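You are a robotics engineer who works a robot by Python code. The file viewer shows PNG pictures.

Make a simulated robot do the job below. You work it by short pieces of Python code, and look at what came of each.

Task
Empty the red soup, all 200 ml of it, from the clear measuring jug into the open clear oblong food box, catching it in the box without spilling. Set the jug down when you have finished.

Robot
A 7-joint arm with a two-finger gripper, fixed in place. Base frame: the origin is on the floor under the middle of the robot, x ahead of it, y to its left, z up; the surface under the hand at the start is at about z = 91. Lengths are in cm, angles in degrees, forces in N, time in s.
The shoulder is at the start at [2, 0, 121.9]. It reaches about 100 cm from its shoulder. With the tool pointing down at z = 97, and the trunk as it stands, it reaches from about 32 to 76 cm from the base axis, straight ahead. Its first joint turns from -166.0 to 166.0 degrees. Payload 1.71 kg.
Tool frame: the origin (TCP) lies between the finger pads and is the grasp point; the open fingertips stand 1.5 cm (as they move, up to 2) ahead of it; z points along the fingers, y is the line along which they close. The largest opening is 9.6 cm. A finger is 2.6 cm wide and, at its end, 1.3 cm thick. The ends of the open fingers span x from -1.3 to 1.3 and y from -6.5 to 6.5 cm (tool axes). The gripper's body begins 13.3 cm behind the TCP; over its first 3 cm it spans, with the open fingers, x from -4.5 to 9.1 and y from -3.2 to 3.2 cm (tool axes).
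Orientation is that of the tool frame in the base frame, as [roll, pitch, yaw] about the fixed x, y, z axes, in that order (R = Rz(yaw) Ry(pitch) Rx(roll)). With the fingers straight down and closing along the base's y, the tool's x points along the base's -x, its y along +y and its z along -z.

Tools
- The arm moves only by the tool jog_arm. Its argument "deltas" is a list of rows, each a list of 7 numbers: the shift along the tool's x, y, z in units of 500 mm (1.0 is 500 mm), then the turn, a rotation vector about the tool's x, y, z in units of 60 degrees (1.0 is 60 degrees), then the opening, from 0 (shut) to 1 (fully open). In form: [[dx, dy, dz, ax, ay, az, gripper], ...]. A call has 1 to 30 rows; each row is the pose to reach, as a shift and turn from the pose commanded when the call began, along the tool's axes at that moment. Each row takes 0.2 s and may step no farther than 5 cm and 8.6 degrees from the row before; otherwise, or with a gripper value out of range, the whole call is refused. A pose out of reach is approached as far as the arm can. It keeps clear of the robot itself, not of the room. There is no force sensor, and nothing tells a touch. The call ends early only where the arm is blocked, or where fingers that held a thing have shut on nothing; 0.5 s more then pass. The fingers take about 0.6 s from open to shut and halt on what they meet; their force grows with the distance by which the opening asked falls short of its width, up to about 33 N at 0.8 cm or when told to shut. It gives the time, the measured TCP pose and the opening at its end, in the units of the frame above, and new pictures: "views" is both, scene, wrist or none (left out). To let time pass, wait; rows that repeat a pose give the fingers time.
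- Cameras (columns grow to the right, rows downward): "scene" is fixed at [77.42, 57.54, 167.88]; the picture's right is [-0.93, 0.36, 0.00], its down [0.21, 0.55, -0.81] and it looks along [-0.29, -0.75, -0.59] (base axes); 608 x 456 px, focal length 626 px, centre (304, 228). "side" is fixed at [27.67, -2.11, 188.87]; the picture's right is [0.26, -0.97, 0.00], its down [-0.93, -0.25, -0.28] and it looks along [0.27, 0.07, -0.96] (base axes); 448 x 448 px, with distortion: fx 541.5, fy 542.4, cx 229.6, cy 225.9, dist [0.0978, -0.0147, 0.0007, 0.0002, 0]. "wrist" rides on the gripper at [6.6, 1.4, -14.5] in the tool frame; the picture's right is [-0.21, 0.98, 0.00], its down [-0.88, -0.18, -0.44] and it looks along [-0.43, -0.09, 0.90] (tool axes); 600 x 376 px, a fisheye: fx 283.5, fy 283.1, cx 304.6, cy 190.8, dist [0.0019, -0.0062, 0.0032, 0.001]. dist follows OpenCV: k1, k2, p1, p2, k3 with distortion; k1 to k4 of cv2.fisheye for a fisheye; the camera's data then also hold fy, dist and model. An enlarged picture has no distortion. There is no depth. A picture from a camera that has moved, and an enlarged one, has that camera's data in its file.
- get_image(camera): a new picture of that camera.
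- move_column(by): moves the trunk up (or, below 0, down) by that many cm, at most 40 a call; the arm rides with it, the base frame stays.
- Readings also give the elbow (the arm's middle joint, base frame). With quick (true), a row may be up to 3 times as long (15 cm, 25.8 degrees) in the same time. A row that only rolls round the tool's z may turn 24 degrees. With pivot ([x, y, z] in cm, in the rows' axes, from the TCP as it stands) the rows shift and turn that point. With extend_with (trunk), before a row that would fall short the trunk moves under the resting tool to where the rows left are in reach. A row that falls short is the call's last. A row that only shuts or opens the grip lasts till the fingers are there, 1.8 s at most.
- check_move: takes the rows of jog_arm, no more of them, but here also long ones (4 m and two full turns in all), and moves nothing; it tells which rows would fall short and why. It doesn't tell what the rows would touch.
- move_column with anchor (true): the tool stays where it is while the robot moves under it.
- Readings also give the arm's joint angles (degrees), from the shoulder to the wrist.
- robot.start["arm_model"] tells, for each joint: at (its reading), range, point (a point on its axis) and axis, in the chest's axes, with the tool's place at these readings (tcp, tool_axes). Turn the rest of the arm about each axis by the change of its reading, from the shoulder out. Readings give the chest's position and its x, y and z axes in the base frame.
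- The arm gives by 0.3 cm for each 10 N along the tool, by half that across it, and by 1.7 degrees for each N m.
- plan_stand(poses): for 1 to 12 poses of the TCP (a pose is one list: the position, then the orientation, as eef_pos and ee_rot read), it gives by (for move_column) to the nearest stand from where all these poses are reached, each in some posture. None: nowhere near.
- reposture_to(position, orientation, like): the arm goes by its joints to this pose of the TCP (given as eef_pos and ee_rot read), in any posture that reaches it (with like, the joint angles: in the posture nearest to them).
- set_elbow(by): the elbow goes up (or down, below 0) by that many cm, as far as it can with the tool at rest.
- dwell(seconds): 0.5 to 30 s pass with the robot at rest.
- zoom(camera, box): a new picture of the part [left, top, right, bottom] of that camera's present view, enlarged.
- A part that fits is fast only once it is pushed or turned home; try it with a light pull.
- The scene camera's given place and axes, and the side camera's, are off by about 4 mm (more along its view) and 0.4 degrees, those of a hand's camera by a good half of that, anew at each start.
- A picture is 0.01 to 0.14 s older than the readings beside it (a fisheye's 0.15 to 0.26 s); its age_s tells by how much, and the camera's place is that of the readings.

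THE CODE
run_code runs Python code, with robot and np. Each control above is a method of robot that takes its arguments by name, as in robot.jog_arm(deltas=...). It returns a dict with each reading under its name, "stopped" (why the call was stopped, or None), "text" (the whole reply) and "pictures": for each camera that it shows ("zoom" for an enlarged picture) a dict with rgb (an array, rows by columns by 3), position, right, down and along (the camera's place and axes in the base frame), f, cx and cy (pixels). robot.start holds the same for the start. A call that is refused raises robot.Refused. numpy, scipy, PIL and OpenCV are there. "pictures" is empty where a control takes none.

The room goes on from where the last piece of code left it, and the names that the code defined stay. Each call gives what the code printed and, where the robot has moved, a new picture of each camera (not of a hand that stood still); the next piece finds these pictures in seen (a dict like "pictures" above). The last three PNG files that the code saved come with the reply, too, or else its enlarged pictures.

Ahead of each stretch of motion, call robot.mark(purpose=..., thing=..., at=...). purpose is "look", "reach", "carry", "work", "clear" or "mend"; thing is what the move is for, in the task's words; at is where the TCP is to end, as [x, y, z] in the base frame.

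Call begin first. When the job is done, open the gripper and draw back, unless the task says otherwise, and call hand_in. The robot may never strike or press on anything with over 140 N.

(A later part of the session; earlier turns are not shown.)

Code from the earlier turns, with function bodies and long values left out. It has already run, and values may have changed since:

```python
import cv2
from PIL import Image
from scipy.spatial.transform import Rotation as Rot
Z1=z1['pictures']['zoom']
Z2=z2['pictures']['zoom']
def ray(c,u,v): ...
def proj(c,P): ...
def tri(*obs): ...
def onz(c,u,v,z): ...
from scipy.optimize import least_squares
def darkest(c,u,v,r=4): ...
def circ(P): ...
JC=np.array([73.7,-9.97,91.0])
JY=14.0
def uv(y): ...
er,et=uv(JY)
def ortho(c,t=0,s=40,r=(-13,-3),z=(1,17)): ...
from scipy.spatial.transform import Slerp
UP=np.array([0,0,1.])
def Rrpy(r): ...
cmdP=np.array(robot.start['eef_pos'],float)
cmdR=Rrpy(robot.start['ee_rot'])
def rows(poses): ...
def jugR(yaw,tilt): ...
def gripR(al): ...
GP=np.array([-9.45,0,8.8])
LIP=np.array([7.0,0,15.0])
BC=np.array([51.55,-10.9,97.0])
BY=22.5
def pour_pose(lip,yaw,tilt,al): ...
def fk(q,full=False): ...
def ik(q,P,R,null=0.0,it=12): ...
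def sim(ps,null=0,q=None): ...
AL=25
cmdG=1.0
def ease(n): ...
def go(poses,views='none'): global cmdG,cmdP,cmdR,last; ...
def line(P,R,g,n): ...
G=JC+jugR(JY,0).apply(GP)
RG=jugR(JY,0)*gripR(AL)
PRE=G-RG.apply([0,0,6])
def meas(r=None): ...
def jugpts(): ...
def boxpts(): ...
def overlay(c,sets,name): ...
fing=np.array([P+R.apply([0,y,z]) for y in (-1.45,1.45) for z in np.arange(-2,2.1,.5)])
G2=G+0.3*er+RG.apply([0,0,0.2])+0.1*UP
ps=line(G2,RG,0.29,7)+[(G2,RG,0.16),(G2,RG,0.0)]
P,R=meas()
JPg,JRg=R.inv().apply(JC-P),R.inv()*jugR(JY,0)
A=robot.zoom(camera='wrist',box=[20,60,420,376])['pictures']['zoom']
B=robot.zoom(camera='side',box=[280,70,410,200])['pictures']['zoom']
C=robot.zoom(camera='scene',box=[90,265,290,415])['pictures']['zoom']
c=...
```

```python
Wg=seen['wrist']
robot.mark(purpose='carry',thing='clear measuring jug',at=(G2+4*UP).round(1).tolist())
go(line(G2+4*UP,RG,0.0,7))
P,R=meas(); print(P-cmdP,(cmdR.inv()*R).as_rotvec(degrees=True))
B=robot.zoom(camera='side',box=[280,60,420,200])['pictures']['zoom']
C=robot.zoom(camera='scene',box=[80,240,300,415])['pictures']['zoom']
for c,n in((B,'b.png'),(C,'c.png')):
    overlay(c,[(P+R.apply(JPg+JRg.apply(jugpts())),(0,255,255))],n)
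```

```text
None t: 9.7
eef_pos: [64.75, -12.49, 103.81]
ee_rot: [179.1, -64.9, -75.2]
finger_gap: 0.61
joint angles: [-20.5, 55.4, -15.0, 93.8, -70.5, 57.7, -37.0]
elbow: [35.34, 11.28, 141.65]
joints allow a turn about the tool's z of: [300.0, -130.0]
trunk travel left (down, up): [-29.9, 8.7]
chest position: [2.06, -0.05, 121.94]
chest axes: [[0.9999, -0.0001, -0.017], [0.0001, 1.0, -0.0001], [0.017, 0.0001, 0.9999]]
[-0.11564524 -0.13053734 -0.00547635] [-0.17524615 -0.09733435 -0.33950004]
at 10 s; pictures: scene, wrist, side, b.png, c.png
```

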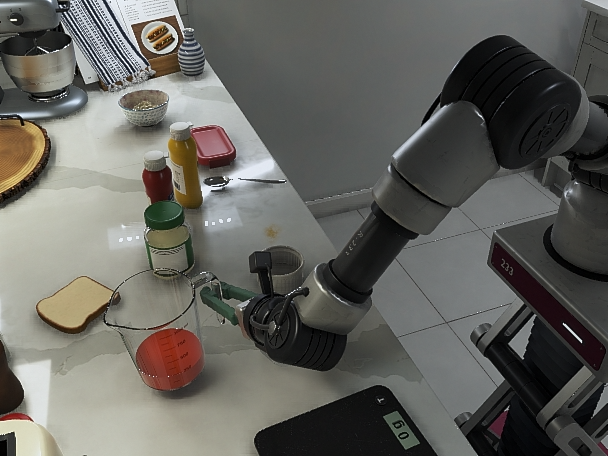

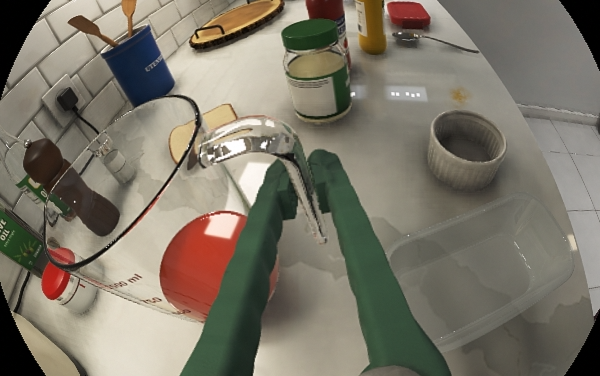

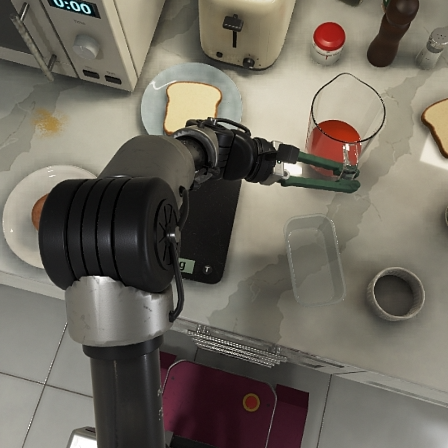

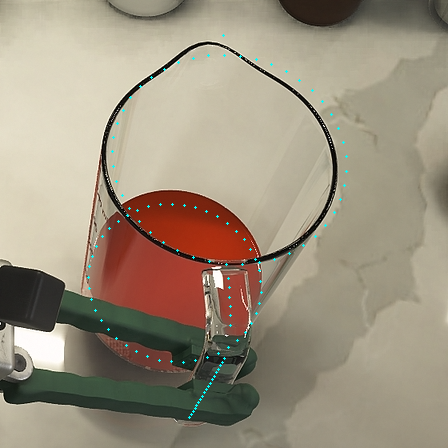

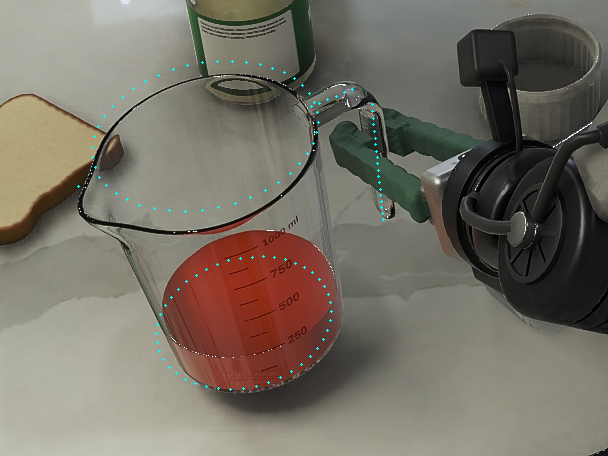

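```python
from scipy.ndimage import map_coordinates, gaussian_filter1d
def ridge(c,s=1.2):
    g=c['rgb'].astype(np.float32).max(2)
    return cv2.GaussianBlur(g,(0,0),s)/(cv2.GaussianBlur(cv2.morphologyEx(g,cv2.MORPH_CLOSE,np.ones((11,11),np.uint8)),(0,0),2)+10)
# rim outline in jug frame from first top picture
g=ridge(Z2); an=np.radians(np.arange(0,360,5)); rr=np.arange(5.4,7.4,0.02); rad=[]
for a in an:
    q=proj(Z2,JC+jugR(JY,0).apply(np.c_[rr*np.cos(a),rr*np.sin(a),15+0*rr]))
    rad.append(rr[map_coordinates(g,[q[:,1],q[:,0]],order=1).argmin()])
rad=np.array(rad); rad[30:43]=np.linspace(rad[29],rad[43],13); print(rad.round(2))
RIM=np.c_[rad*np.cos(an),rad*np.sin(an),15+0*an]
def fitjug(cs,P0,R0,x0=None,ws=(18,10,6,4,3)):
    x=np.zeros(6) if x0 is None else np.array(x0,float); gs=[ridge(c) for c in cs]
    def pose(x):
        R=R0*Rot.from_rotvec(x[3:],degrees=True); return P0+R0.apply(GP+x[:3])-R.apply(GP),R
    for w in ws:
        P,R=pose(x); obs=[]
        for c,g in zip(cs,gs):
            q=proj(c,P+R.apply(RIM)); t=np.roll(q,-1,0)-np.roll(q,1,0); n=np.c_[t[:,1],-t[:,0]]; n/=np.linalg.norm(n,axis=1)[:,None]
            d=np.arange(-w,w+.1,.5); s=q[:,None]+d[None,:,None]*n[:,None]
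            v=map_coordinates(g,[s[...,1],s[...,0]],order=1,cval=1); k=v.argmin(1); ok=v.min(1)<0.55
            obs.append((c,ok,(q+d[k][:,None]*n)[ok],n[ok]))
        def f(x):
            P,R=pose(x)
            return np.concatenate([((proj(c,P+R.apply(RIM[ok]))-t)*n).sum(1) for c,ok,t,n in obs if ok.any()]+[x[:3]*8])
        r=least_squares(f,x,loss='soft_l1');x=r.x
    print('fit',x.round(2),'med',np.median(np.abs(r.fun)).round(2),[o[1].sum() for o in obs])
    return (*pose(x),x)
_=fitjug([Z1,Z2],JC,jugR(JY,0))
PJ,RJ,xs=fitjug([B,C],P+R.apply(JPg),R*JRg,[0,0,0,0,5,2])
print(PJ,RJ.as_euler('ZYX',degrees=True),'lip',PJ+RJ.apply(LIP))
for c,n in((B,'b.png'),(C,'c.png'),(seen['wrist'],'a.png')):
    overlay(c,[(PJ+RJ.apply(np.vstack([RIM,jugpts()[45:]])),(0,255,255))],n)
```

```text
[6.96 6.8  6.54 6.26 6.02 5.86 5.78 5.76 5.74 5.74 5.72 5.72 5.72 5.74 5.78 5.76 5.78 5.82 5.9  5.9  5.88 5.88 5.88 5.88 5.9  5.88 5.88 5.9  5.9
 5.9  5.9  5.9  5.91 5.91 5.91 5.92 5.92 5.92 5.93 5.93 5.93 5.94 5.94 5.94 5.98 5.98 5.94 5.9  5.92 5.9  5.86 5.84 5.86 5.82 5.82 5.82 5.82 5.86
 5.84 5.82 5.84 5.82 5.82 5.82 5.8  5.82 5.86 5.96 6.16 6.38 6.7  6.9 ]
fit [ 0.09 -0.12 -0.19  0.02 -0.14  0.44] med 0.51 [np.int64(68), np.int64(72)]
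fit [ 0.05 -0.09 -0.3   0.46  3.53  2.79] med 0.52 [np.int64(72), np.int64(65)]
[72.96963955 -9.56656064 94.04556941] [16.71613036  3.97474669  0.66390302] lip [ 80.70344322  -7.42540922 108.52326783]
at 10 s; pictures: b.png, c.png, a.png
```

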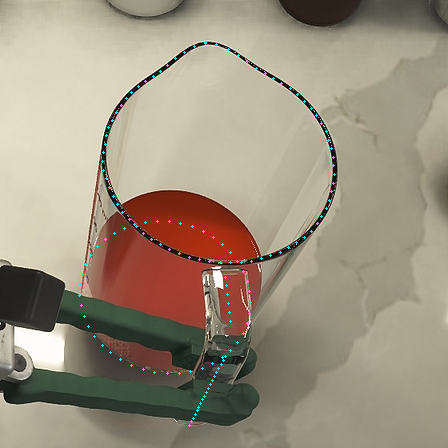

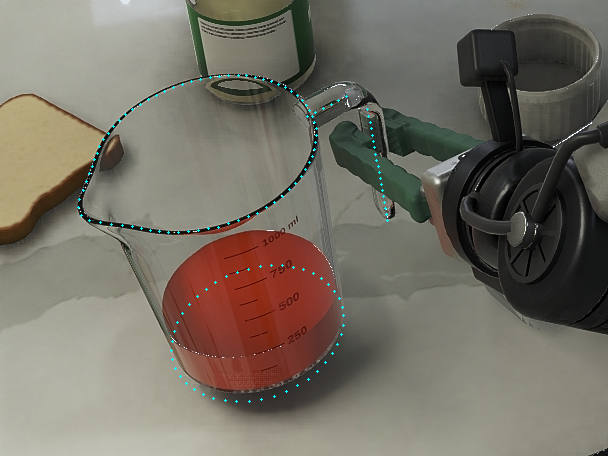

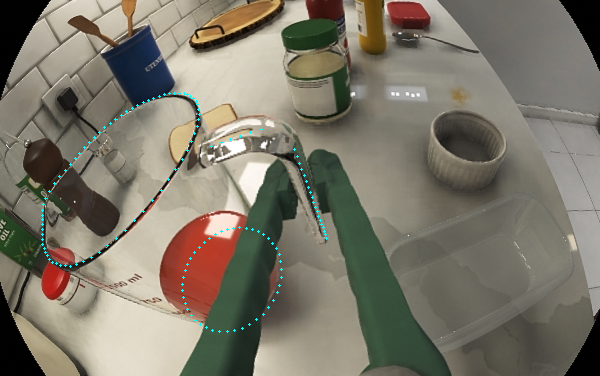

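```python
JPh,JRh=R.inv().apply(PJ-P),R.inv()*RJ
# volume held against tilt
gx,gy,gz=np.meshgrid(np.arange(-6,7,.1),np.arange(-6,6,.2),np.arange(.6,15,.15),indexing='ij')
ga=np.arctan2(gy,gx)%(2*np.pi); sp=np.clip(np.interp(ga,an,rad,period=2*np.pi)-5.85,0,2)
ins=np.hypot(gx,gy)<4.8+0.9*gz/15+sp*np.clip((gz-11.5)/3.5,0,1)**2
VP=np.c_[gx[ins],gy[ins],gz[ins]]
for t in range(50,105,5):
    zz=jugR(0,t).apply(VP)[:,2]
    print(t,[round((zz<jugR(0,t).apply([r,0,15])[2]).sum()*.003) for r in (5.7,6.85)],end='; ')
a_=np.radians(np.arange(0,360,10))
BODY=np.vstack([np.c_[(5.05+.9*h/15)*np.cos(a_),(5.05+.9*h/15)*np.sin(a_),h+0*a_] for h in np.arange(0,15.1,.5)]+[RIM,[[-9.4,0,2.7]]])
def tcp_for(lip,yaw,tilt):
    J=jugR(yaw,tilt); Rt=J*JRh.inv(); return lip-J.apply(LIP)-Rt.apply(JPh),Rt
def clear(P,R):
    X=P+R.apply(JPh+JRh.apply(BODY)); e,t=uv(BY); d=X-BC
    dd=np.c_[np.maximum(abs(d@e)-8.2,0),np.maximum(abs(d@t)-4.6,0),np.maximum(d[:,2],0)]
    return round(np.linalg.norm(dd,axis=1).min(),1),round(X[:,2].min()-91,1),round(X[:,0].min(),1)
def bez(C,s):
    C=np.array(C,float)
    while len(C)>1: C=C[:-1]*(1-s)+C[1:]*s
    return C[0]
eb,tb=uv(BY)
P1,R1=tcp_for(BC-1.5*eb+6.0*UP,BY,50)
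sl=Slerp([0,1],Rot.concatenate([cmdR,R1]))
ps=[(bez([cmdP,cmdP+9*UP,P1+10*eb-0.5*UP,P1],s),sl(s**1.6),0.0) for s in ease(26)]
print()
for p,r,g in ps: print(p.round(1),(p+r.apply(JPh+JRh.apply(LIP))).round(1),clear(p,r))
print(robot.check_move(deltas=rows(ps))['text'])
```

```text
50 [642, 520]; 55 [533, 397]; 60 [416, 281]; 65 [306, 180]; 70 [208, 98]; 75 [123, 37]; 80 [55, 3]; 85 [9, 0]; 90 [2, 0]; 95 [2, 0]; 100 [1, 0]; 
[ 64.9 -12.4 103.9] [ 80.8  -7.3 108.8] (np.float64(3.5), np.float64(2.9), np.float64(64.3))
[ 64.8 -12.4 104.3] [ 80.8  -7.3 109.1] (np.float64(3.5), np.float64(3.2), np.float64(64.3))
[ 64.8 -12.4 104.8] [ 80.7  -7.3 109.5] (np.float64(3.6), np.float64(3.7), np.float64(64.2))
[ 64.6 -12.4 105.4] [ 80.6  -7.3 110.1] (np.float64(3.7), np.float64(4.2), np.float64(64.1))
[ 64.4 -12.4 106.1] [ 80.3  -7.3 110.6] (np.float64(3.9), np.float64(4.9), np.float64(63.7))
[ 63.9 -12.4 106.9] [ 79.9  -7.2 111.2] (np.float64(4.2), np.float64(5.4), np.float64(63.2))
[ 63.2 -12.5 107.7] [ 79.3  -7.2 111.7] (np.float64(4.6), np.float64(6.0), np.float64(62.4))
[ 62.3 -12.6 108.4] [ 78.4  -7.3 112. ] (np.float64(4.6), np.float64(6.4), np.float64(61.3))
[ 61.1 -12.7 109.1] [ 77.3  -7.3 112.2] (np.float64(3.6), np.float64(6.7), np.float64(59.9))
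[ 59.6 -12.8 109.7] [ 75.9  -7.3 112.2] (np.float64(3.1), np.float64(6.9), np.float64(58.3))
[ 58.  -13.  110.2] [ 74.3  -7.4 112.1] (np.float64(3.1), np.float64(7.0), np.float64(56.4))
[ 56.1 -13.2 110.7] [ 72.5  -7.5 111.7] (np.float64(2.7), np.float64(6.9), np.float64(54.3))
[ 54.1 -13.5 111. ] [ 70.5  -7.7 111.2] (np.float64(2.0), np.float64(6.7), np.float64(52.0))
[ 52.  -13.8 111.2] [ 68.3  -7.9 110.6] (np.float64(0.8), np.float64(6.4), np.float64(49.6))
[ 49.9 -14.1 111.4] [ 66.1  -8.1 109.8] (np.float64(0.0), np.float64(6.0), np.float64(47.2))
[ 47.8 -14.5 111.5] [ 63.9  -8.4 109. ] (np.float64(0.0), np.float64(5.6), np.float64(44.8))
[ 45.8 -14.9 111.6] [ 61.6  -8.7 108.1] (np.float64(0.0), np.float64(5.3), np.float64(42.5))
[ 43.9 -15.3 111.6] [ 59.5  -9.1 107.2] (np.float64(0.0), np.float64(4.9), np.float64(40.3))
[ 42.2 -15.7 111.6] [ 57.5  -9.5 106.3] (np.float64(0.0), np.float64(4.6), np.float64(38.4))
[ 40.6 -16.1 111.7] [ 55.7  -9.9 105.5] (np.float64(0.0), np.float64(4.3), np.float64(36.6))
[ 39.4 -16.5 111.7] [ 54.1 -10.3 104.8] (np.float64(0.0), np.float64(4.2), np.float64(35.1))
[ 38.3 -16.8 111.7] [ 52.7 -10.7 104.2] (np.float64(0.3), np.float64(4.0), np.float64(33.9))
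[ 37.5 -17.1 111.7] [ 51.6 -11.  103.7] (np.float64(1.0), np.float64(3.9), np.float64(33.0))
[ 36.9 -17.3 111.7] [ 50.8 -11.3 103.3] (np.float64(1.5), np.float64(3.9), np.float64(32.3))
[ 36.5 -17.5 111.8] [ 50.3 -11.4 103.1] (np.float64(1.8), np.float64(3.9), np.float64(31.9))
[ 36.4 -17.5 111.8] [ 50.2 -11.5 103. ] (np.float64(1.9), np.float64(3.9), np.float64(31.7))
every row is in reach
at 10 s; pictures: scene, wrist, side
```

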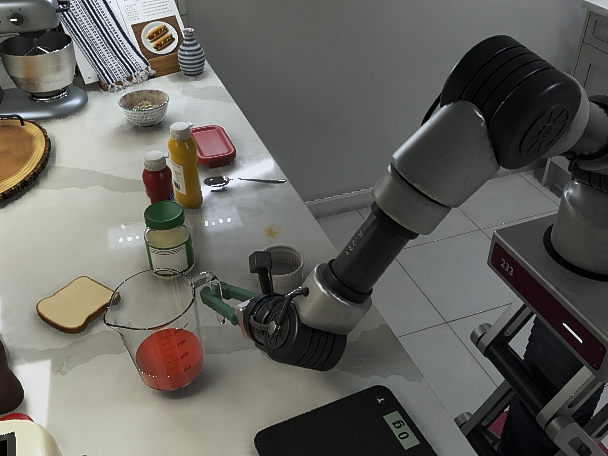

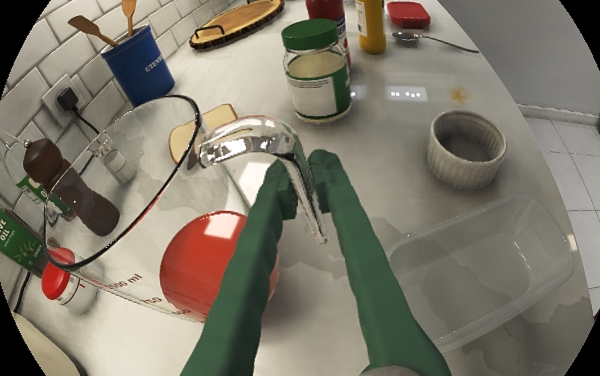

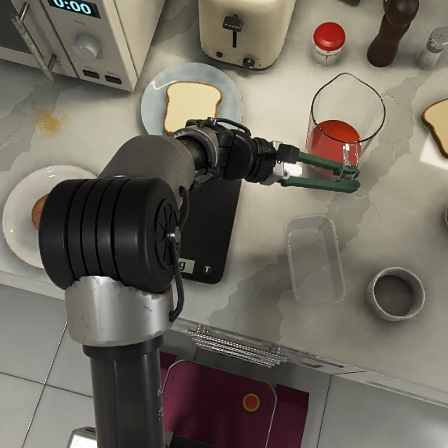

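```python
P1,R1=tcp_for(BC-2.0*eb+6.5*UP,BY,50)
sl=Slerp([0,1],Rot.concatenate([cmdR,R1]))
ps=[(bez([cmdP,cmdP+13*UP,P1+8*eb+4.5*UP,P1],s),sl(s**1.6),0.0) for s in ease(28)]
cl=[float(clear(p,r)[0]) for p,r,g in ps]; print(cl)
c=robot.check_move(deltas=rows(ps));print(c['text'])
if min(cl)>2.2 and 'every row' in c['text']:
    robot.mark(purpose='carry',thing='clear measuring jug',at=P1.round(1).tolist())
    go(ps)
    P,R=meas(); print(P-cmdP,(cmdR.inv()*R).as_rotvec(degrees=True))
    B=robot.zoom(camera='side',box=[240,200,440,420])['pictures']['zoom']
    C=robot.zoom(camera='scene',box=[230,190,470,380])['pictures']['zoom']
    for c,n in((B,'b.png'),(C,'c.png'),(seen['wrist'],'a.png'))[:2]:
        overlay(c,[(P+R.apply(JPh+JRh.apply(np.vstack([RIM,jugpts()[45:]]))),(0,255,255)),(boxpts(),(255,0,255))],n)
```

```text
[3.5, 3.6, 3.7, 4.0, 4.5, 5.1, 5.9, 5.8, 5.6, 5.6, 6.0, 6.1, 5.8, 5.1, 4.1, 3.7, 3.2, 2.7, 2.1, 1.5, 0.8, 0.7, 1.5, 2.0, 2.3, 2.5, 2.6, 2.6]
every row is in reach
at 10 s; pictures: scene, wrist, side
```

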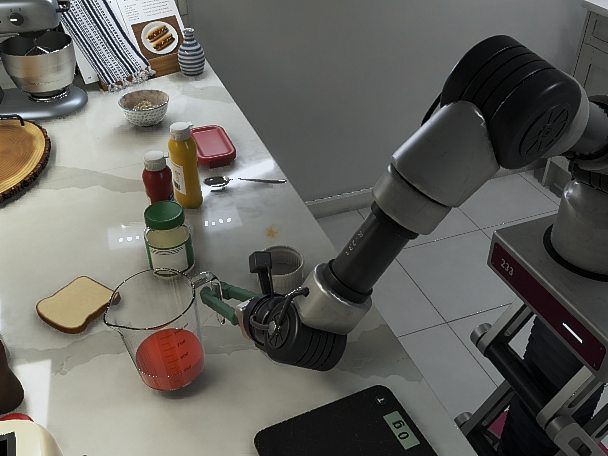

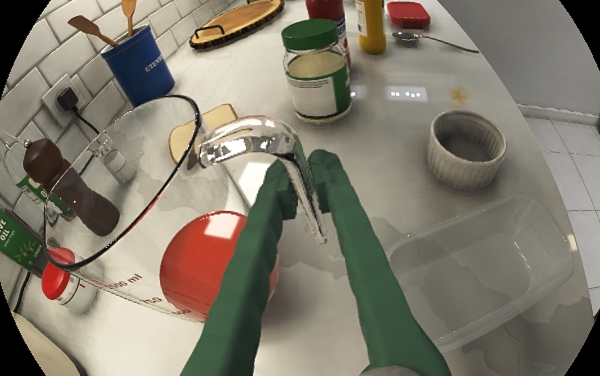

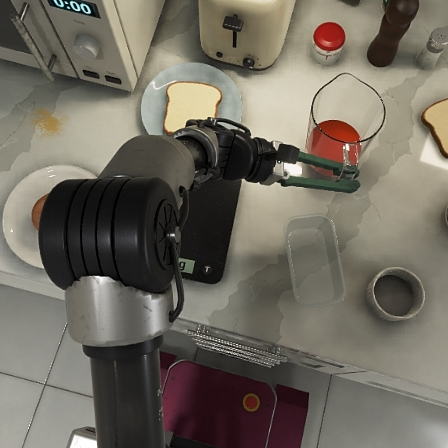

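```python
P1,R1=tcp_for(BC-2.0*eb+7.5*UP,BY,50)
sl=Slerp([0,1],Rot.concatenate([cmdR,R1]))
ps=[(bez([cmdP,cmdP+11*UP,P1+5*eb+5*UP,P1],s),sl(s**1.8),0.0) for s in ease(28)]
cl=[float(clear(p,r)[0]) for p,r,g in ps]; print(cl)
c=robot.check_move(deltas=rows(ps));print(c['text'])
if min(cl)>2.2 and 'every row' in c['text']:
    robot.mark(purpose='carry',thing='clear measuring jug',at=P1.round(1).tolist())
    go(ps)
    P,R=meas(); print(P-cmdP,(cmdR.inv()*R).as_rotvec(degrees=True))
    B=robot.zoom(camera='side',box=[240,200,440,420])['pictures']['zoom']
    C=robot.zoom(camera='scene',box=[230,190,470,380])['pictures']['zoom']
    for c,n in((B,'b.png'),(C,'c.png')):
        overlay(c,[(P+R.apply(JPh+JRh.apply(np.vstack([RIM,jugpts()[45:]]))),(0,255,255)),(boxpts(),(255,0,255))],n)
```

```text
[3.5, 3.5, 3.7, 3.9, 4.2, 4.7, 5.3, 5.4, 5.0, 5.0, 5.5, 5.8, 5.7, 5.1, 4.5, 4.3, 4.0, 3.6, 3.1, 2.5, 1.9, 1.9, 2.6, 3.0, 3.3, 3.3, 3.4, 3.4]
every row is in reach
at 10 s; pictures: scene, wrist, side
```

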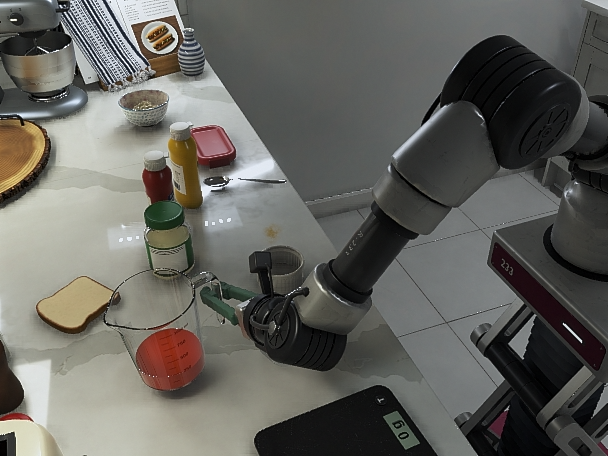

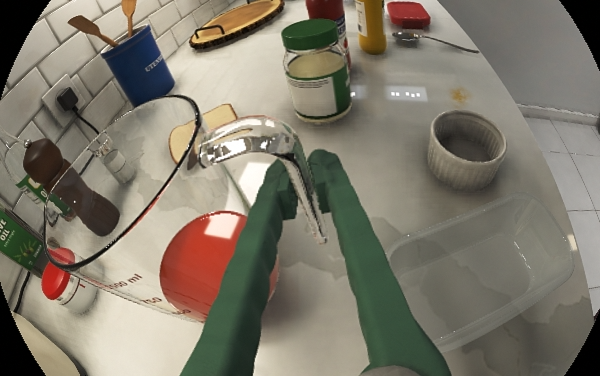

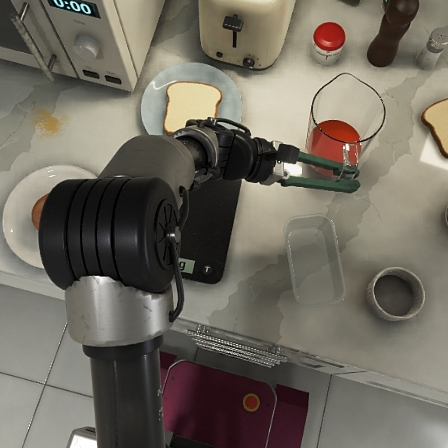

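```python
ps=[(bez([cmdP,cmdP+9*UP,P1+4*eb+7*UP,P1],s),sl(s**1.8),0.0) for s in ease(28)]
cl=[float(clear(p,r)[0]) for p,r,g in ps]; print(cl)
c=robot.check_move(deltas=rows(ps));print(c['text'])
if min(cl)>2.2 and 'every row' in c['text']:
    robot.mark(purpose='carry',thing='clear measuring jug',at=P1.round(1).tolist())
    go(ps)
    P,R=meas(); print(P-cmdP,(cmdR.inv()*R).as_rotvec(degrees=True))
    B=robot.zoom(camera='side',box=[240,200,440,420])['pictures']['zoom']
    C=robot.zoom(camera='scene',box=[230,190,470,380])['pictures']['zoom']
    for c,n in((B,'b.png'),(C,'c.png')):
        overlay(c,[(P+R.apply(JPh+JRh.apply(np.vstack([RIM,jugpts()[45:]]))),(0,255,255)),(boxpts(),(255,0,255))],n)
```

```text
[3.5, 3.5, 3.6, 3.7, 3.9, 4.2, 4.8, 5.0, 4.5, 4.5, 5.1, 5.4, 5.4, 4.9, 4.7, 4.7, 4.4, 4.1, 3.6, 3.1, 2.5, 2.4, 3.0, 3.3, 3.4, 3.4, 3.4, 3.4]
every row is in reach
None t: 15.8
eef_pos: [35.86, -17.69, 113.11]
ee_rot: [109.5, -39.9, -10.0]
finger_gap: 0.61
joint angles: [-26.8, 33.9, -16.2, 142.9, -77.3, 67.4, -53.7]
elbow: [25.31, 10.67, 153.08]
joints allow a turn about the tool's z of: [360.0, -110.0]
trunk travel left (down, up): [-29.9, 8.7]
chest position: [2.04, -0.06, 121.94]
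chest axes: [[0.9999, 0.0, -0.0169], [0.0, 1.0, 0.0], [0.0169, 0.0, 0.9999]]
[-0.10123691  0.02403208 -0.1635843 ] [ 0.18777831  0.08465959 -0.08141248]
at 16 s; pictures: scene, wrist, side, b.png, c.png
```

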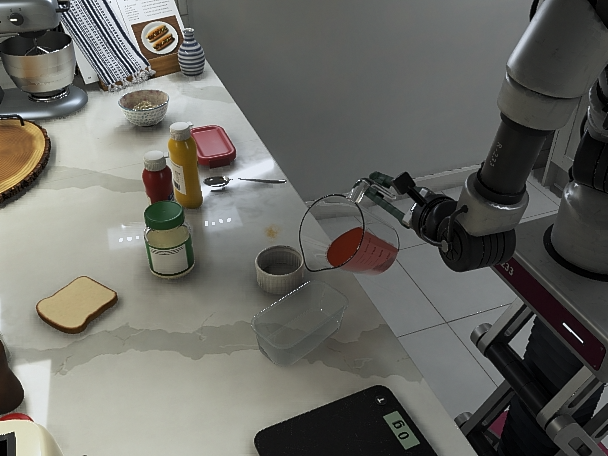

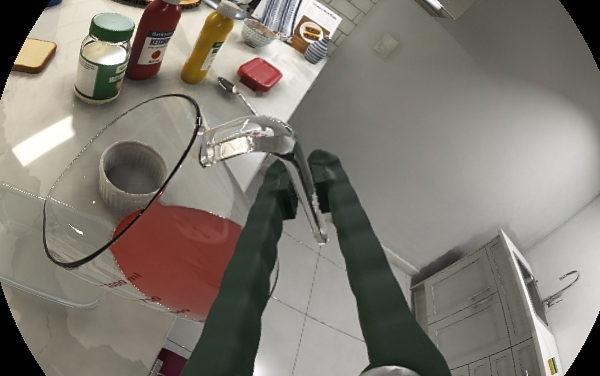

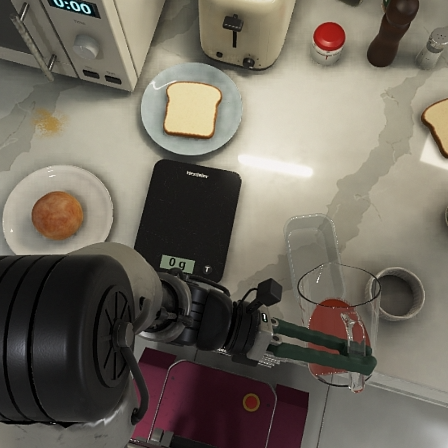

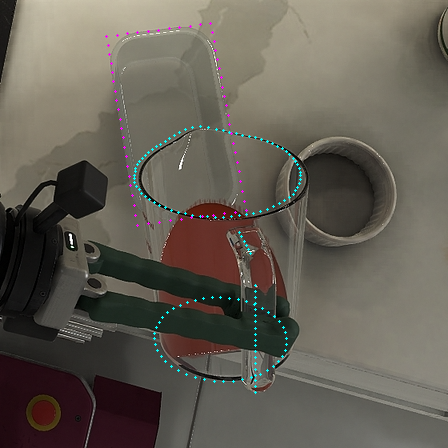

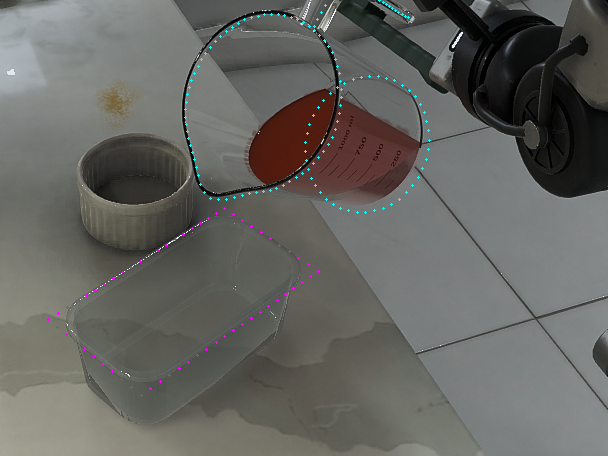

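```python
PJ,RJ,xs=fitjug([B,C],P+R.apply(JPh),R*JRh,ws=(8,6,4,3))
lip=PJ+RJ.apply(LIP); print(RJ.as_euler('ZYX',degrees=True),lip,(lip-BC)@eb,(lip-BC)@tb)
from scipy.interpolate import PchipInterpolator
Hh=PchipInterpolator([50,63,75,90,110],[7.5,3.3,2.2,1.5,1.3])
def pp(t): return (*tcp_for(BC-2.0*eb+float(Hh(t))*UP,BY,t),0.0)
for t in range(50,111,5): print(t,pp(t)[0].round(1),clear(*pp(t)[:2]))
print(sim([pp(t) for t in range(55,111,5)],0,last['joint angles']).round(0))
print(robot.check_move(deltas=rows([pp(t) for t in range(55,111,5)]))['text'])
```

```text
fit [-0.04 -0.15 -0.23  0.09 -0.15 -1.65] med 0.47 [np.int64(48), np.int64(68)]
[20.25505669 49.82712903 -1.72407445] [ 49.65097441 -12.23751935 104.26271529] -2.266317369232977 -0.5089811181571512
50 [ 36.  -17.7 113.3] (np.float64(3.4), np.float64(5.4), np.float64(31.3))
55 [ 36.7 -17.4 112.5] (np.float64(2.4), np.float64(4.4), np.float64(31.3))
60 [ 37.6 -17.  112.1] (np.float64(1.8), np.float64(4.1), np.float64(31.4))
65 [ 38.5 -16.6 112.4] (np.float64(1.6), np.float64(4.5), np.float64(31.7))
70 [ 39.6 -16.2 112.9] (np.float64(1.7), np.float64(5.3), np.float64(32.0))
75 [ 40.7 -15.8 113.5] (np.float64(2.0), np.float64(6.2), np.float64(32.4))
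80 [ 41.9 -15.3 114. ] (np.float64(1.9), np.float64(7.2), np.float64(32.8))
85 [ 43.1 -14.7 114.4] (np.float64(1.7), np.float64(7.7), np.float64(33.4))
90 [ 44.4 -14.2 114.9] (np.float64(1.5), np.float64(7.5), np.float64(33.9))
95 [ 45.8 -13.7 115.2] (np.float64(1.5), np.float64(7.5), np.float64(34.5))
100 [ 47.1 -13.1 115.5] (np.float64(1.4), np.float64(7.4), np.float64(35.1))
105 [ 48.5 -12.5 115.6] (np.float64(1.4), np.float64(7.4), np.float64(35.7))
110 [ 49.9 -11.9 115.7] (np.float64(1.3), np.float64(7.3), np.float64(36.4))
[[ -26.   39.  -16.  136.  -75.   69.  -61.]
 [ -26.   41.  -15.  134.  -73.   71.  -67.]
 [ -26.   43.  -15.  131.  -72.   73.  -73.]
 [ -26.   44.  -15.  128.  -71.   76.  -79.]
 [ -26.   45.  -14.  126.  -70.   78.  -85.]
 [ -26.   46.  -14.  123.  -69.   81.  -91.]
 [ -26.   48.  -14.  120.  -69.   83.  -97.]
 [ -26.   49.  -14.  117.  -69.   86. -103.]
 [ -26.   51.  -14.  114.  -70.   88. -109.]
 [ -26.   52.  -14.  111.  -70.   90. -115.]
 [ -26.   54.  -14.  109.  -71.   92. -120.]
 [ -26.   56.  -14.  106.  -72.   94. -126.]]
every row is in reach
at 16 s; pictures: scene, wrist, side
```

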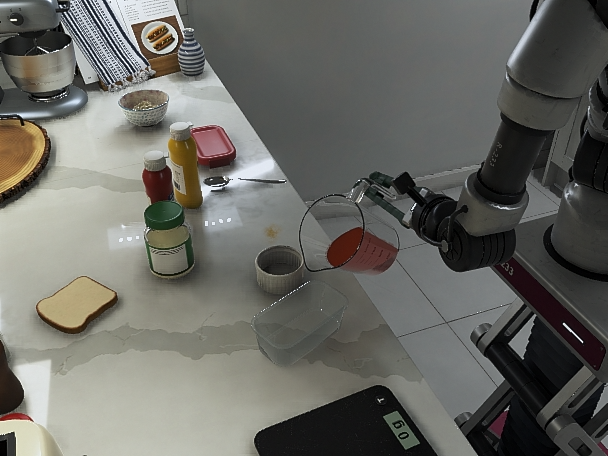

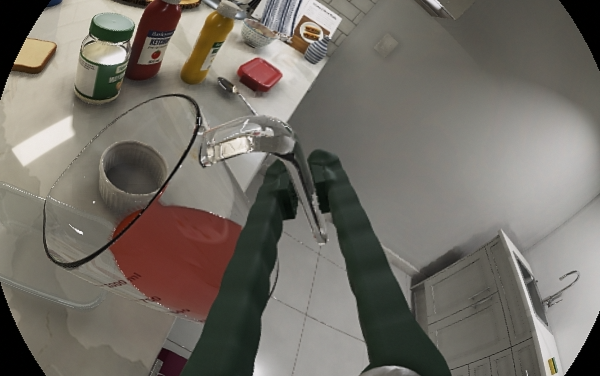

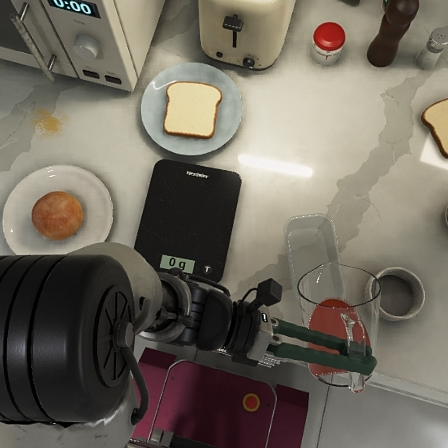

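```python
corr=0.45*tb+0.25*UP+0.2*eb
def pq(t,k=1.0):
    p,r,g=pp(t); return (p+k*corr,r,g)
robot.mark(purpose='work',thing='red soup',at=pq(108)[0].round(1).tolist())
go([pq(50+10*s,s) for s in ease(9)])
P,R=meas(); print(P-cmdP,(cmdR.inv()*R).as_rotvec(degrees=True))
B=robot.zoom(camera='side',box=[240,200,440,420])['pictures']['zoom']
C=robot.zoom(camera='scene',box=[230,200,450,375])['pictures']['zoom']
PJ,RJ,xs=fitjug([B,C],P+R.apply(JPh),R*JRh,xs,ws=(8,6,4,3))
lip=PJ+RJ.apply(LIP); print(RJ.as_euler('ZYX',degrees=True),lip,(lip-BC)@eb,(lip-BC)@tb)
```

```text
None t: 18.1
eef_pos: [37.27, -16.53, 112.37]
ee_rot: [103.0, -31.3, -6.2]
finger_gap: 0.61
joint angles: [-27.3, 39.2, -14.9, 137.7, -73.1, 71.1, -63.8]
elbow: [27.63, 12.27, 150.91]
joints allow a turn about the tool's z of: [360.0, -110.0]
trunk travel left (down, up): [-29.9, 8.7]
chest position: [2.03, -0.06, 121.94]
chest axes: [[0.9999, 0.0, -0.0168], [0.0, 1.0, 0.0], [0.0168, 0.0, 0.9999]]
[-0.32202541  0.02146088 -0.00999136] [ 0.0281025   0.20303314 -0.09705015]
fit [ 0.1  -0.2  -0.2   0.04 -0.23 -2.11] med 0.5 [np.int64(33), np.int64(69)]
[18.41526324 59.79098975 -3.70132119] [ 49.59813885 -11.90417952 100.98079796] -2.187567431792937 -0.18079597673579742
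at 19 s; pictures: scene, wrist, side, 052_zoom.png, 053_zoom.png
```

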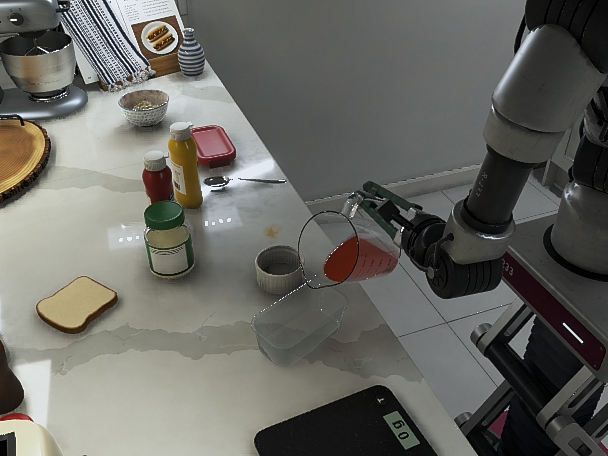

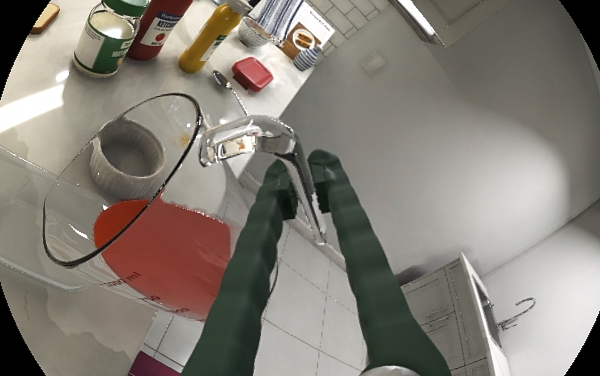

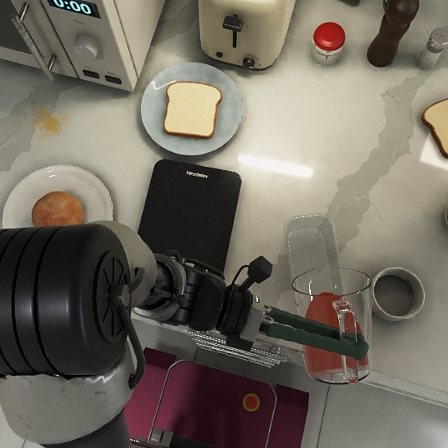

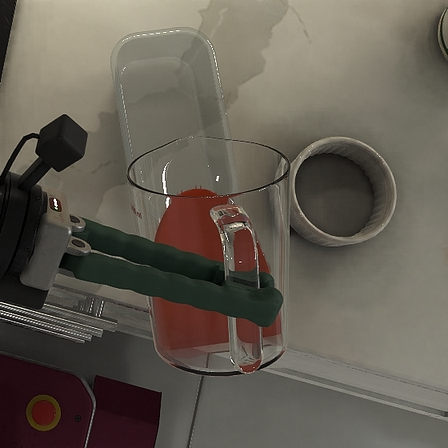

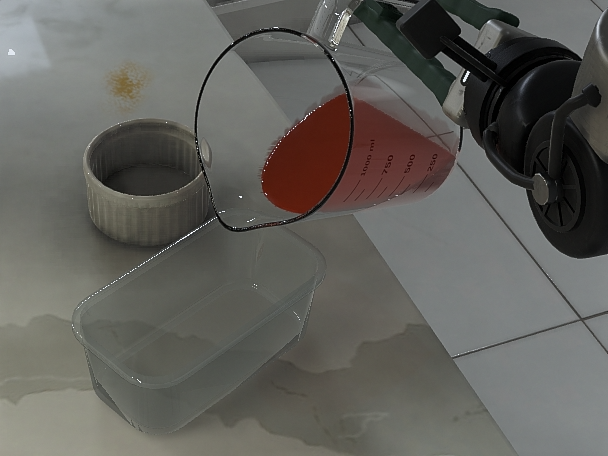

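```python
def pq2(t):
    p,r,g=pq(t); return (p+min(1,(t-60)/8)*(0.5*eb+0.15*tb),r,g)
dt=np.r_[0.5,1.1,1.4,1.3,1.1,0.9,0.7,np.full(23,0.52)]
ts=60+np.cumsum(dt); print(ts[-1])
r=go([pq2(t) for t in ts],views='both')
Image.fromarray(r['pictures']['scene']['rgb'][190:380,230:470]).resize((960,760),Image.LANCZOS).save('a.png')
Image.fromarray(r['pictures']['wrist']['rgb']).save('b.png')
C=robot.zoom(camera='scene',box=[230,200,450,375])['pictures']['zoom']
Image.fromarray(C['rgb']).save('c.png')
```

```text
78.96
None t: 25.2
eef_pos: [41.96, -14.72, 114.17]
ee_rot: [93.9, -14.3, -2.8]
finger_gap: 0.55
joint angles: [-27.1, 43.6, -13.8, 126.3, -68.7, 81.1, -88.3]
elbow: [29.34, 13.13, 148.51]
joints allow a turn about the tool's z of: [360.0, -80.0]
trunk travel left (down, up): [-29.9, 8.7]
chest position: [2.03, -0.06, 121.94]
chest axes: [[0.9999, 0.0, -0.0168], [0.0, 1.0, 0.0], [0.0168, 0.0, 0.9999]]
at 27 s; pictures: scene, wrist, side, a.png, b.png, c.png
```

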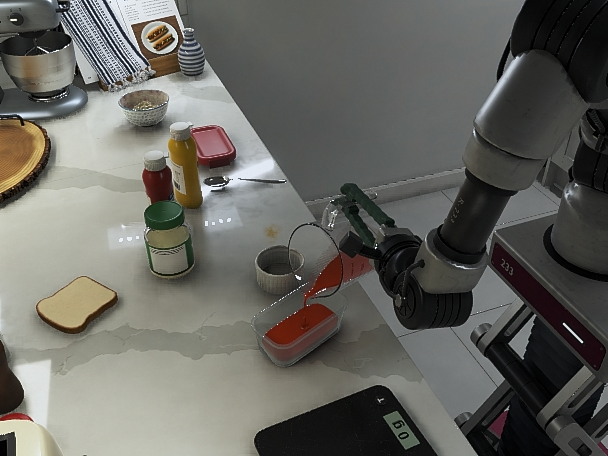

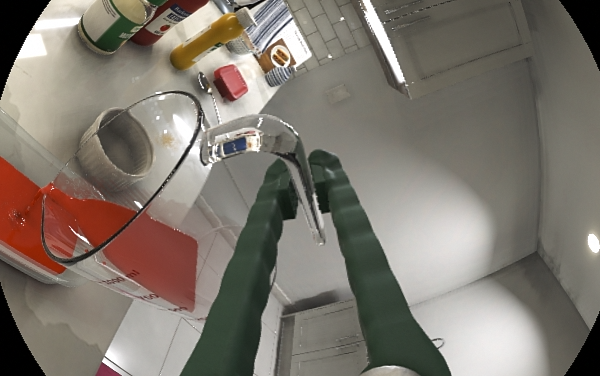

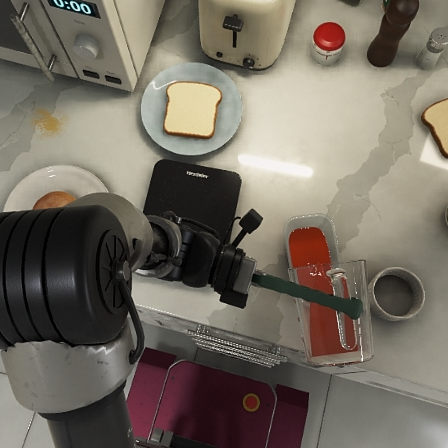

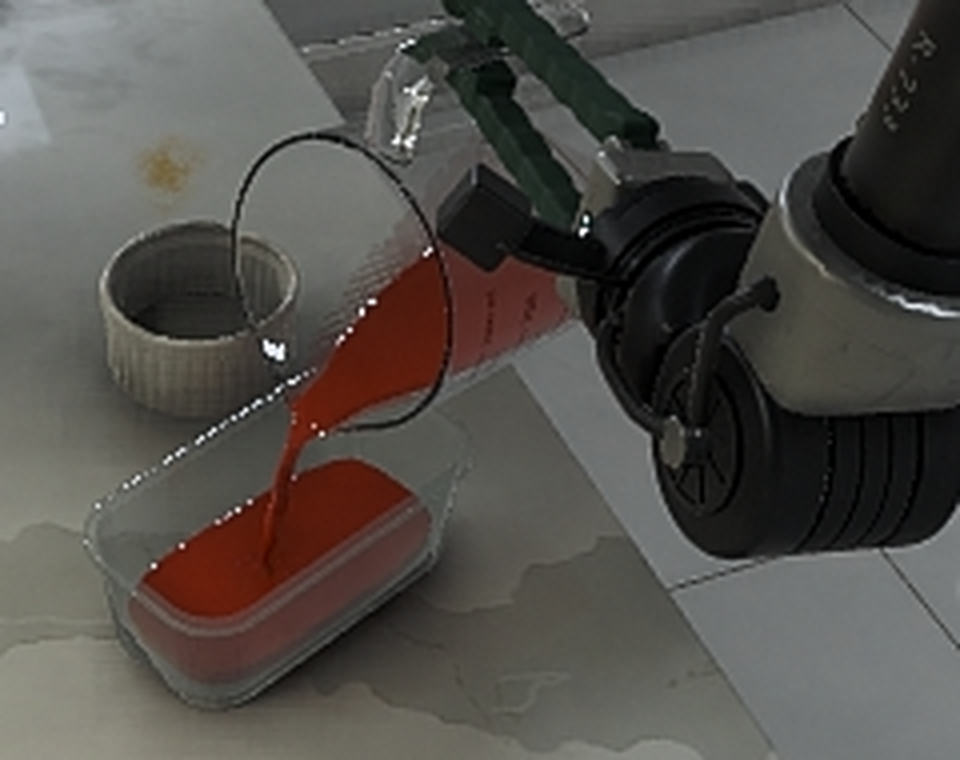

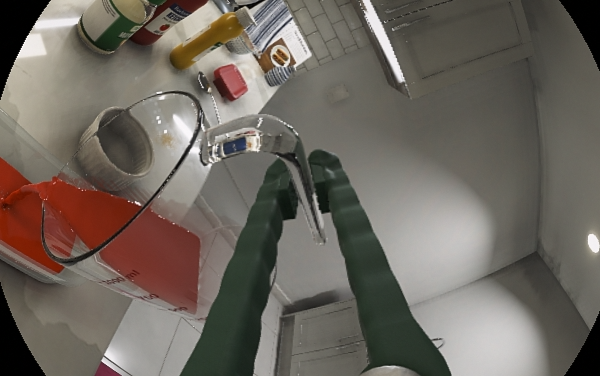

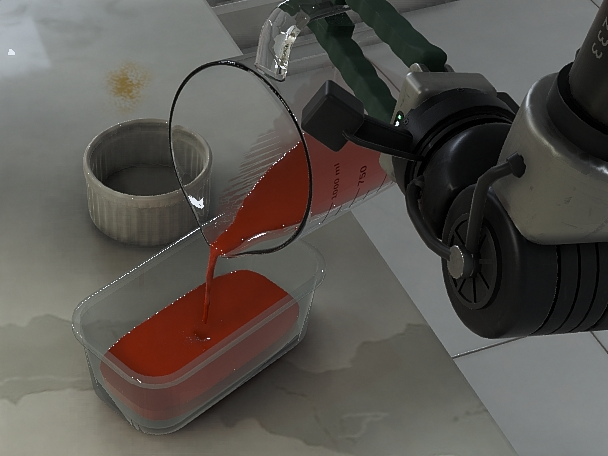

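```python
dt=np.r_[0.3,np.full(10,0.6),np.linspace(0.7,1.8,9),1.9,1.9,1.9,1.9,1.8,1.6,1.3,1.0,0.6,0.2]
ts=ts[-1]+np.cumsum(dt); print(ts[-1])
r=go([pq2(t) for t in ts])
last=robot.dwell(seconds=2)
C=robot.zoom(camera='scene',box=[220,190,440,375])['pictures']['zoom']
B=robot.zoom(camera='side',box=[250,190,430,380])['pictures']['zoom']
A=robot.zoom(camera='wrist',box=[0,120,220,330])['pictures']['zoom']
```

```text
110.60999999999999
None t: 37.0
eef_pos: [50.27, -11.17, 115.82]
ee_rot: [80.6, 14.4, -2.7]
finger_gap: 0.55
joint angles: [-27.1, 53.4, -13.6, 109.0, -71.4, 94.9, -124.6]
elbow: [33.26, 14.71, 142.95]
joints allow a turn about the tool's z of: [360.0, -40.0]
trunk travel left (down, up): [-29.9, 8.7]
chest position: [2.04, -0.05, 121.94]
chest axes: [[0.9999, 0.0, -0.0168], [0.0, 1.0, 0.0], [0.0168, 0.0, 0.9999]]
at 42 s; pictures: scene, wrist, side, 060_zoom.png, 061_zoom.png, 062_zoom.png
```

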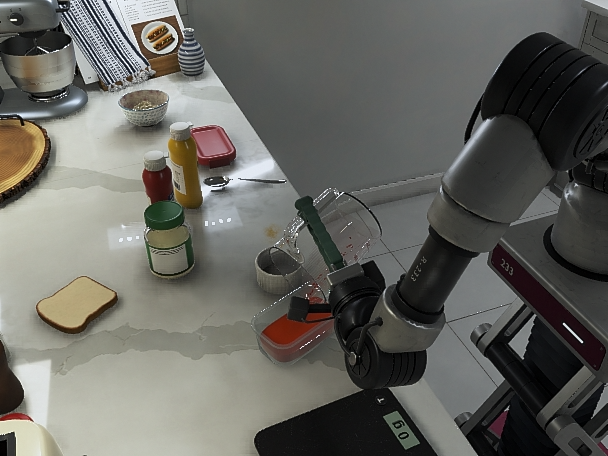

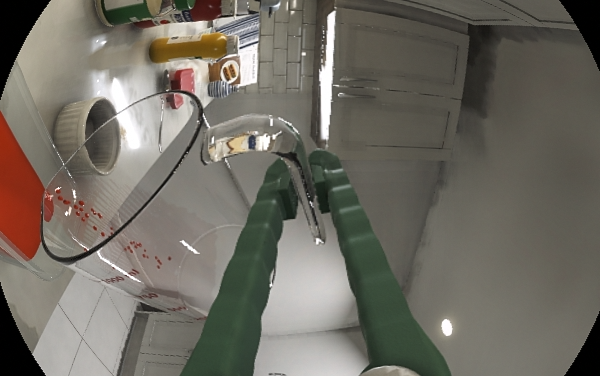

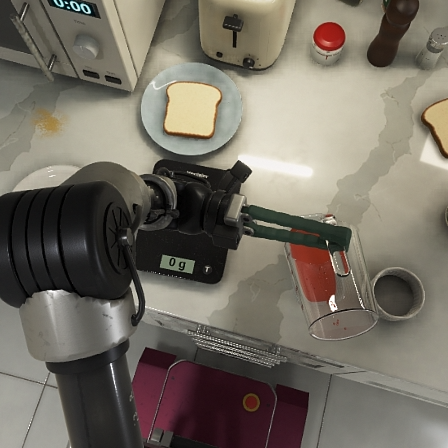

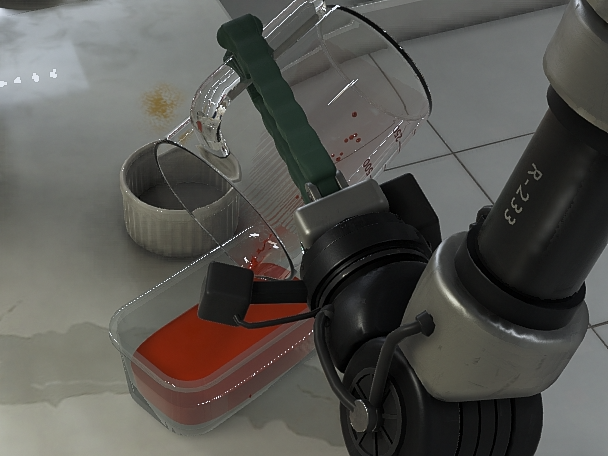

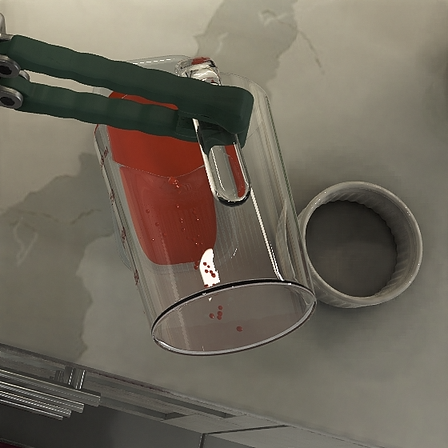

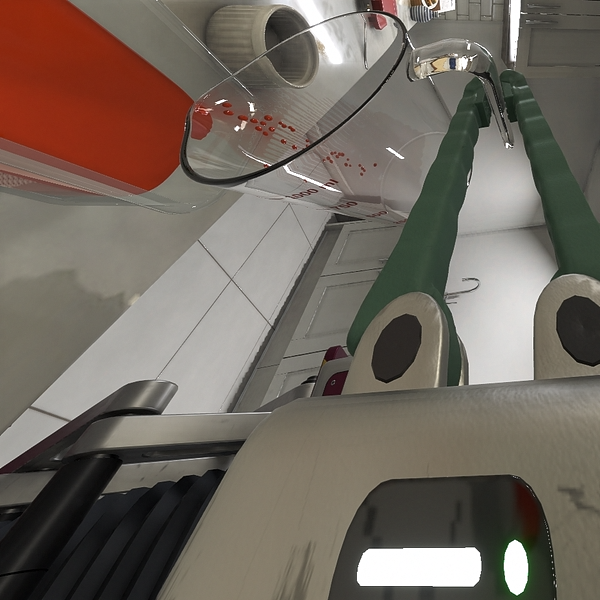

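```python
A=robot.zoom(camera='wrist',box=[20,165,110,255])['pictures']['zoom']
C=robot.zoom(camera='scene',box=[275,250,375,325])['pictures']['zoom']
print(last['text'])
```

```text
t: 39.5
eef_pos: [50.25, -11.18, 115.83]
ee_rot: [80.6, 14.4, -2.7]
finger_gap: 0.55
joint angles: [-27.1, 53.4, -13.6, 109.0, -71.4, 94.9, -124.5]
elbow: [33.23, 15.17, 142.81]
trunk travel left (down, up): [-29.9, 8.7]
chest position: [2.03, -0.06, 121.94]
chest axes: [[0.9999, 0.0, -0.0168], [0.0, 1.0, 0.0], [0.0168, 0.0, 0.9999]]
at 43 s; pictures: 064_zoom.png, 065_zoom.png
```

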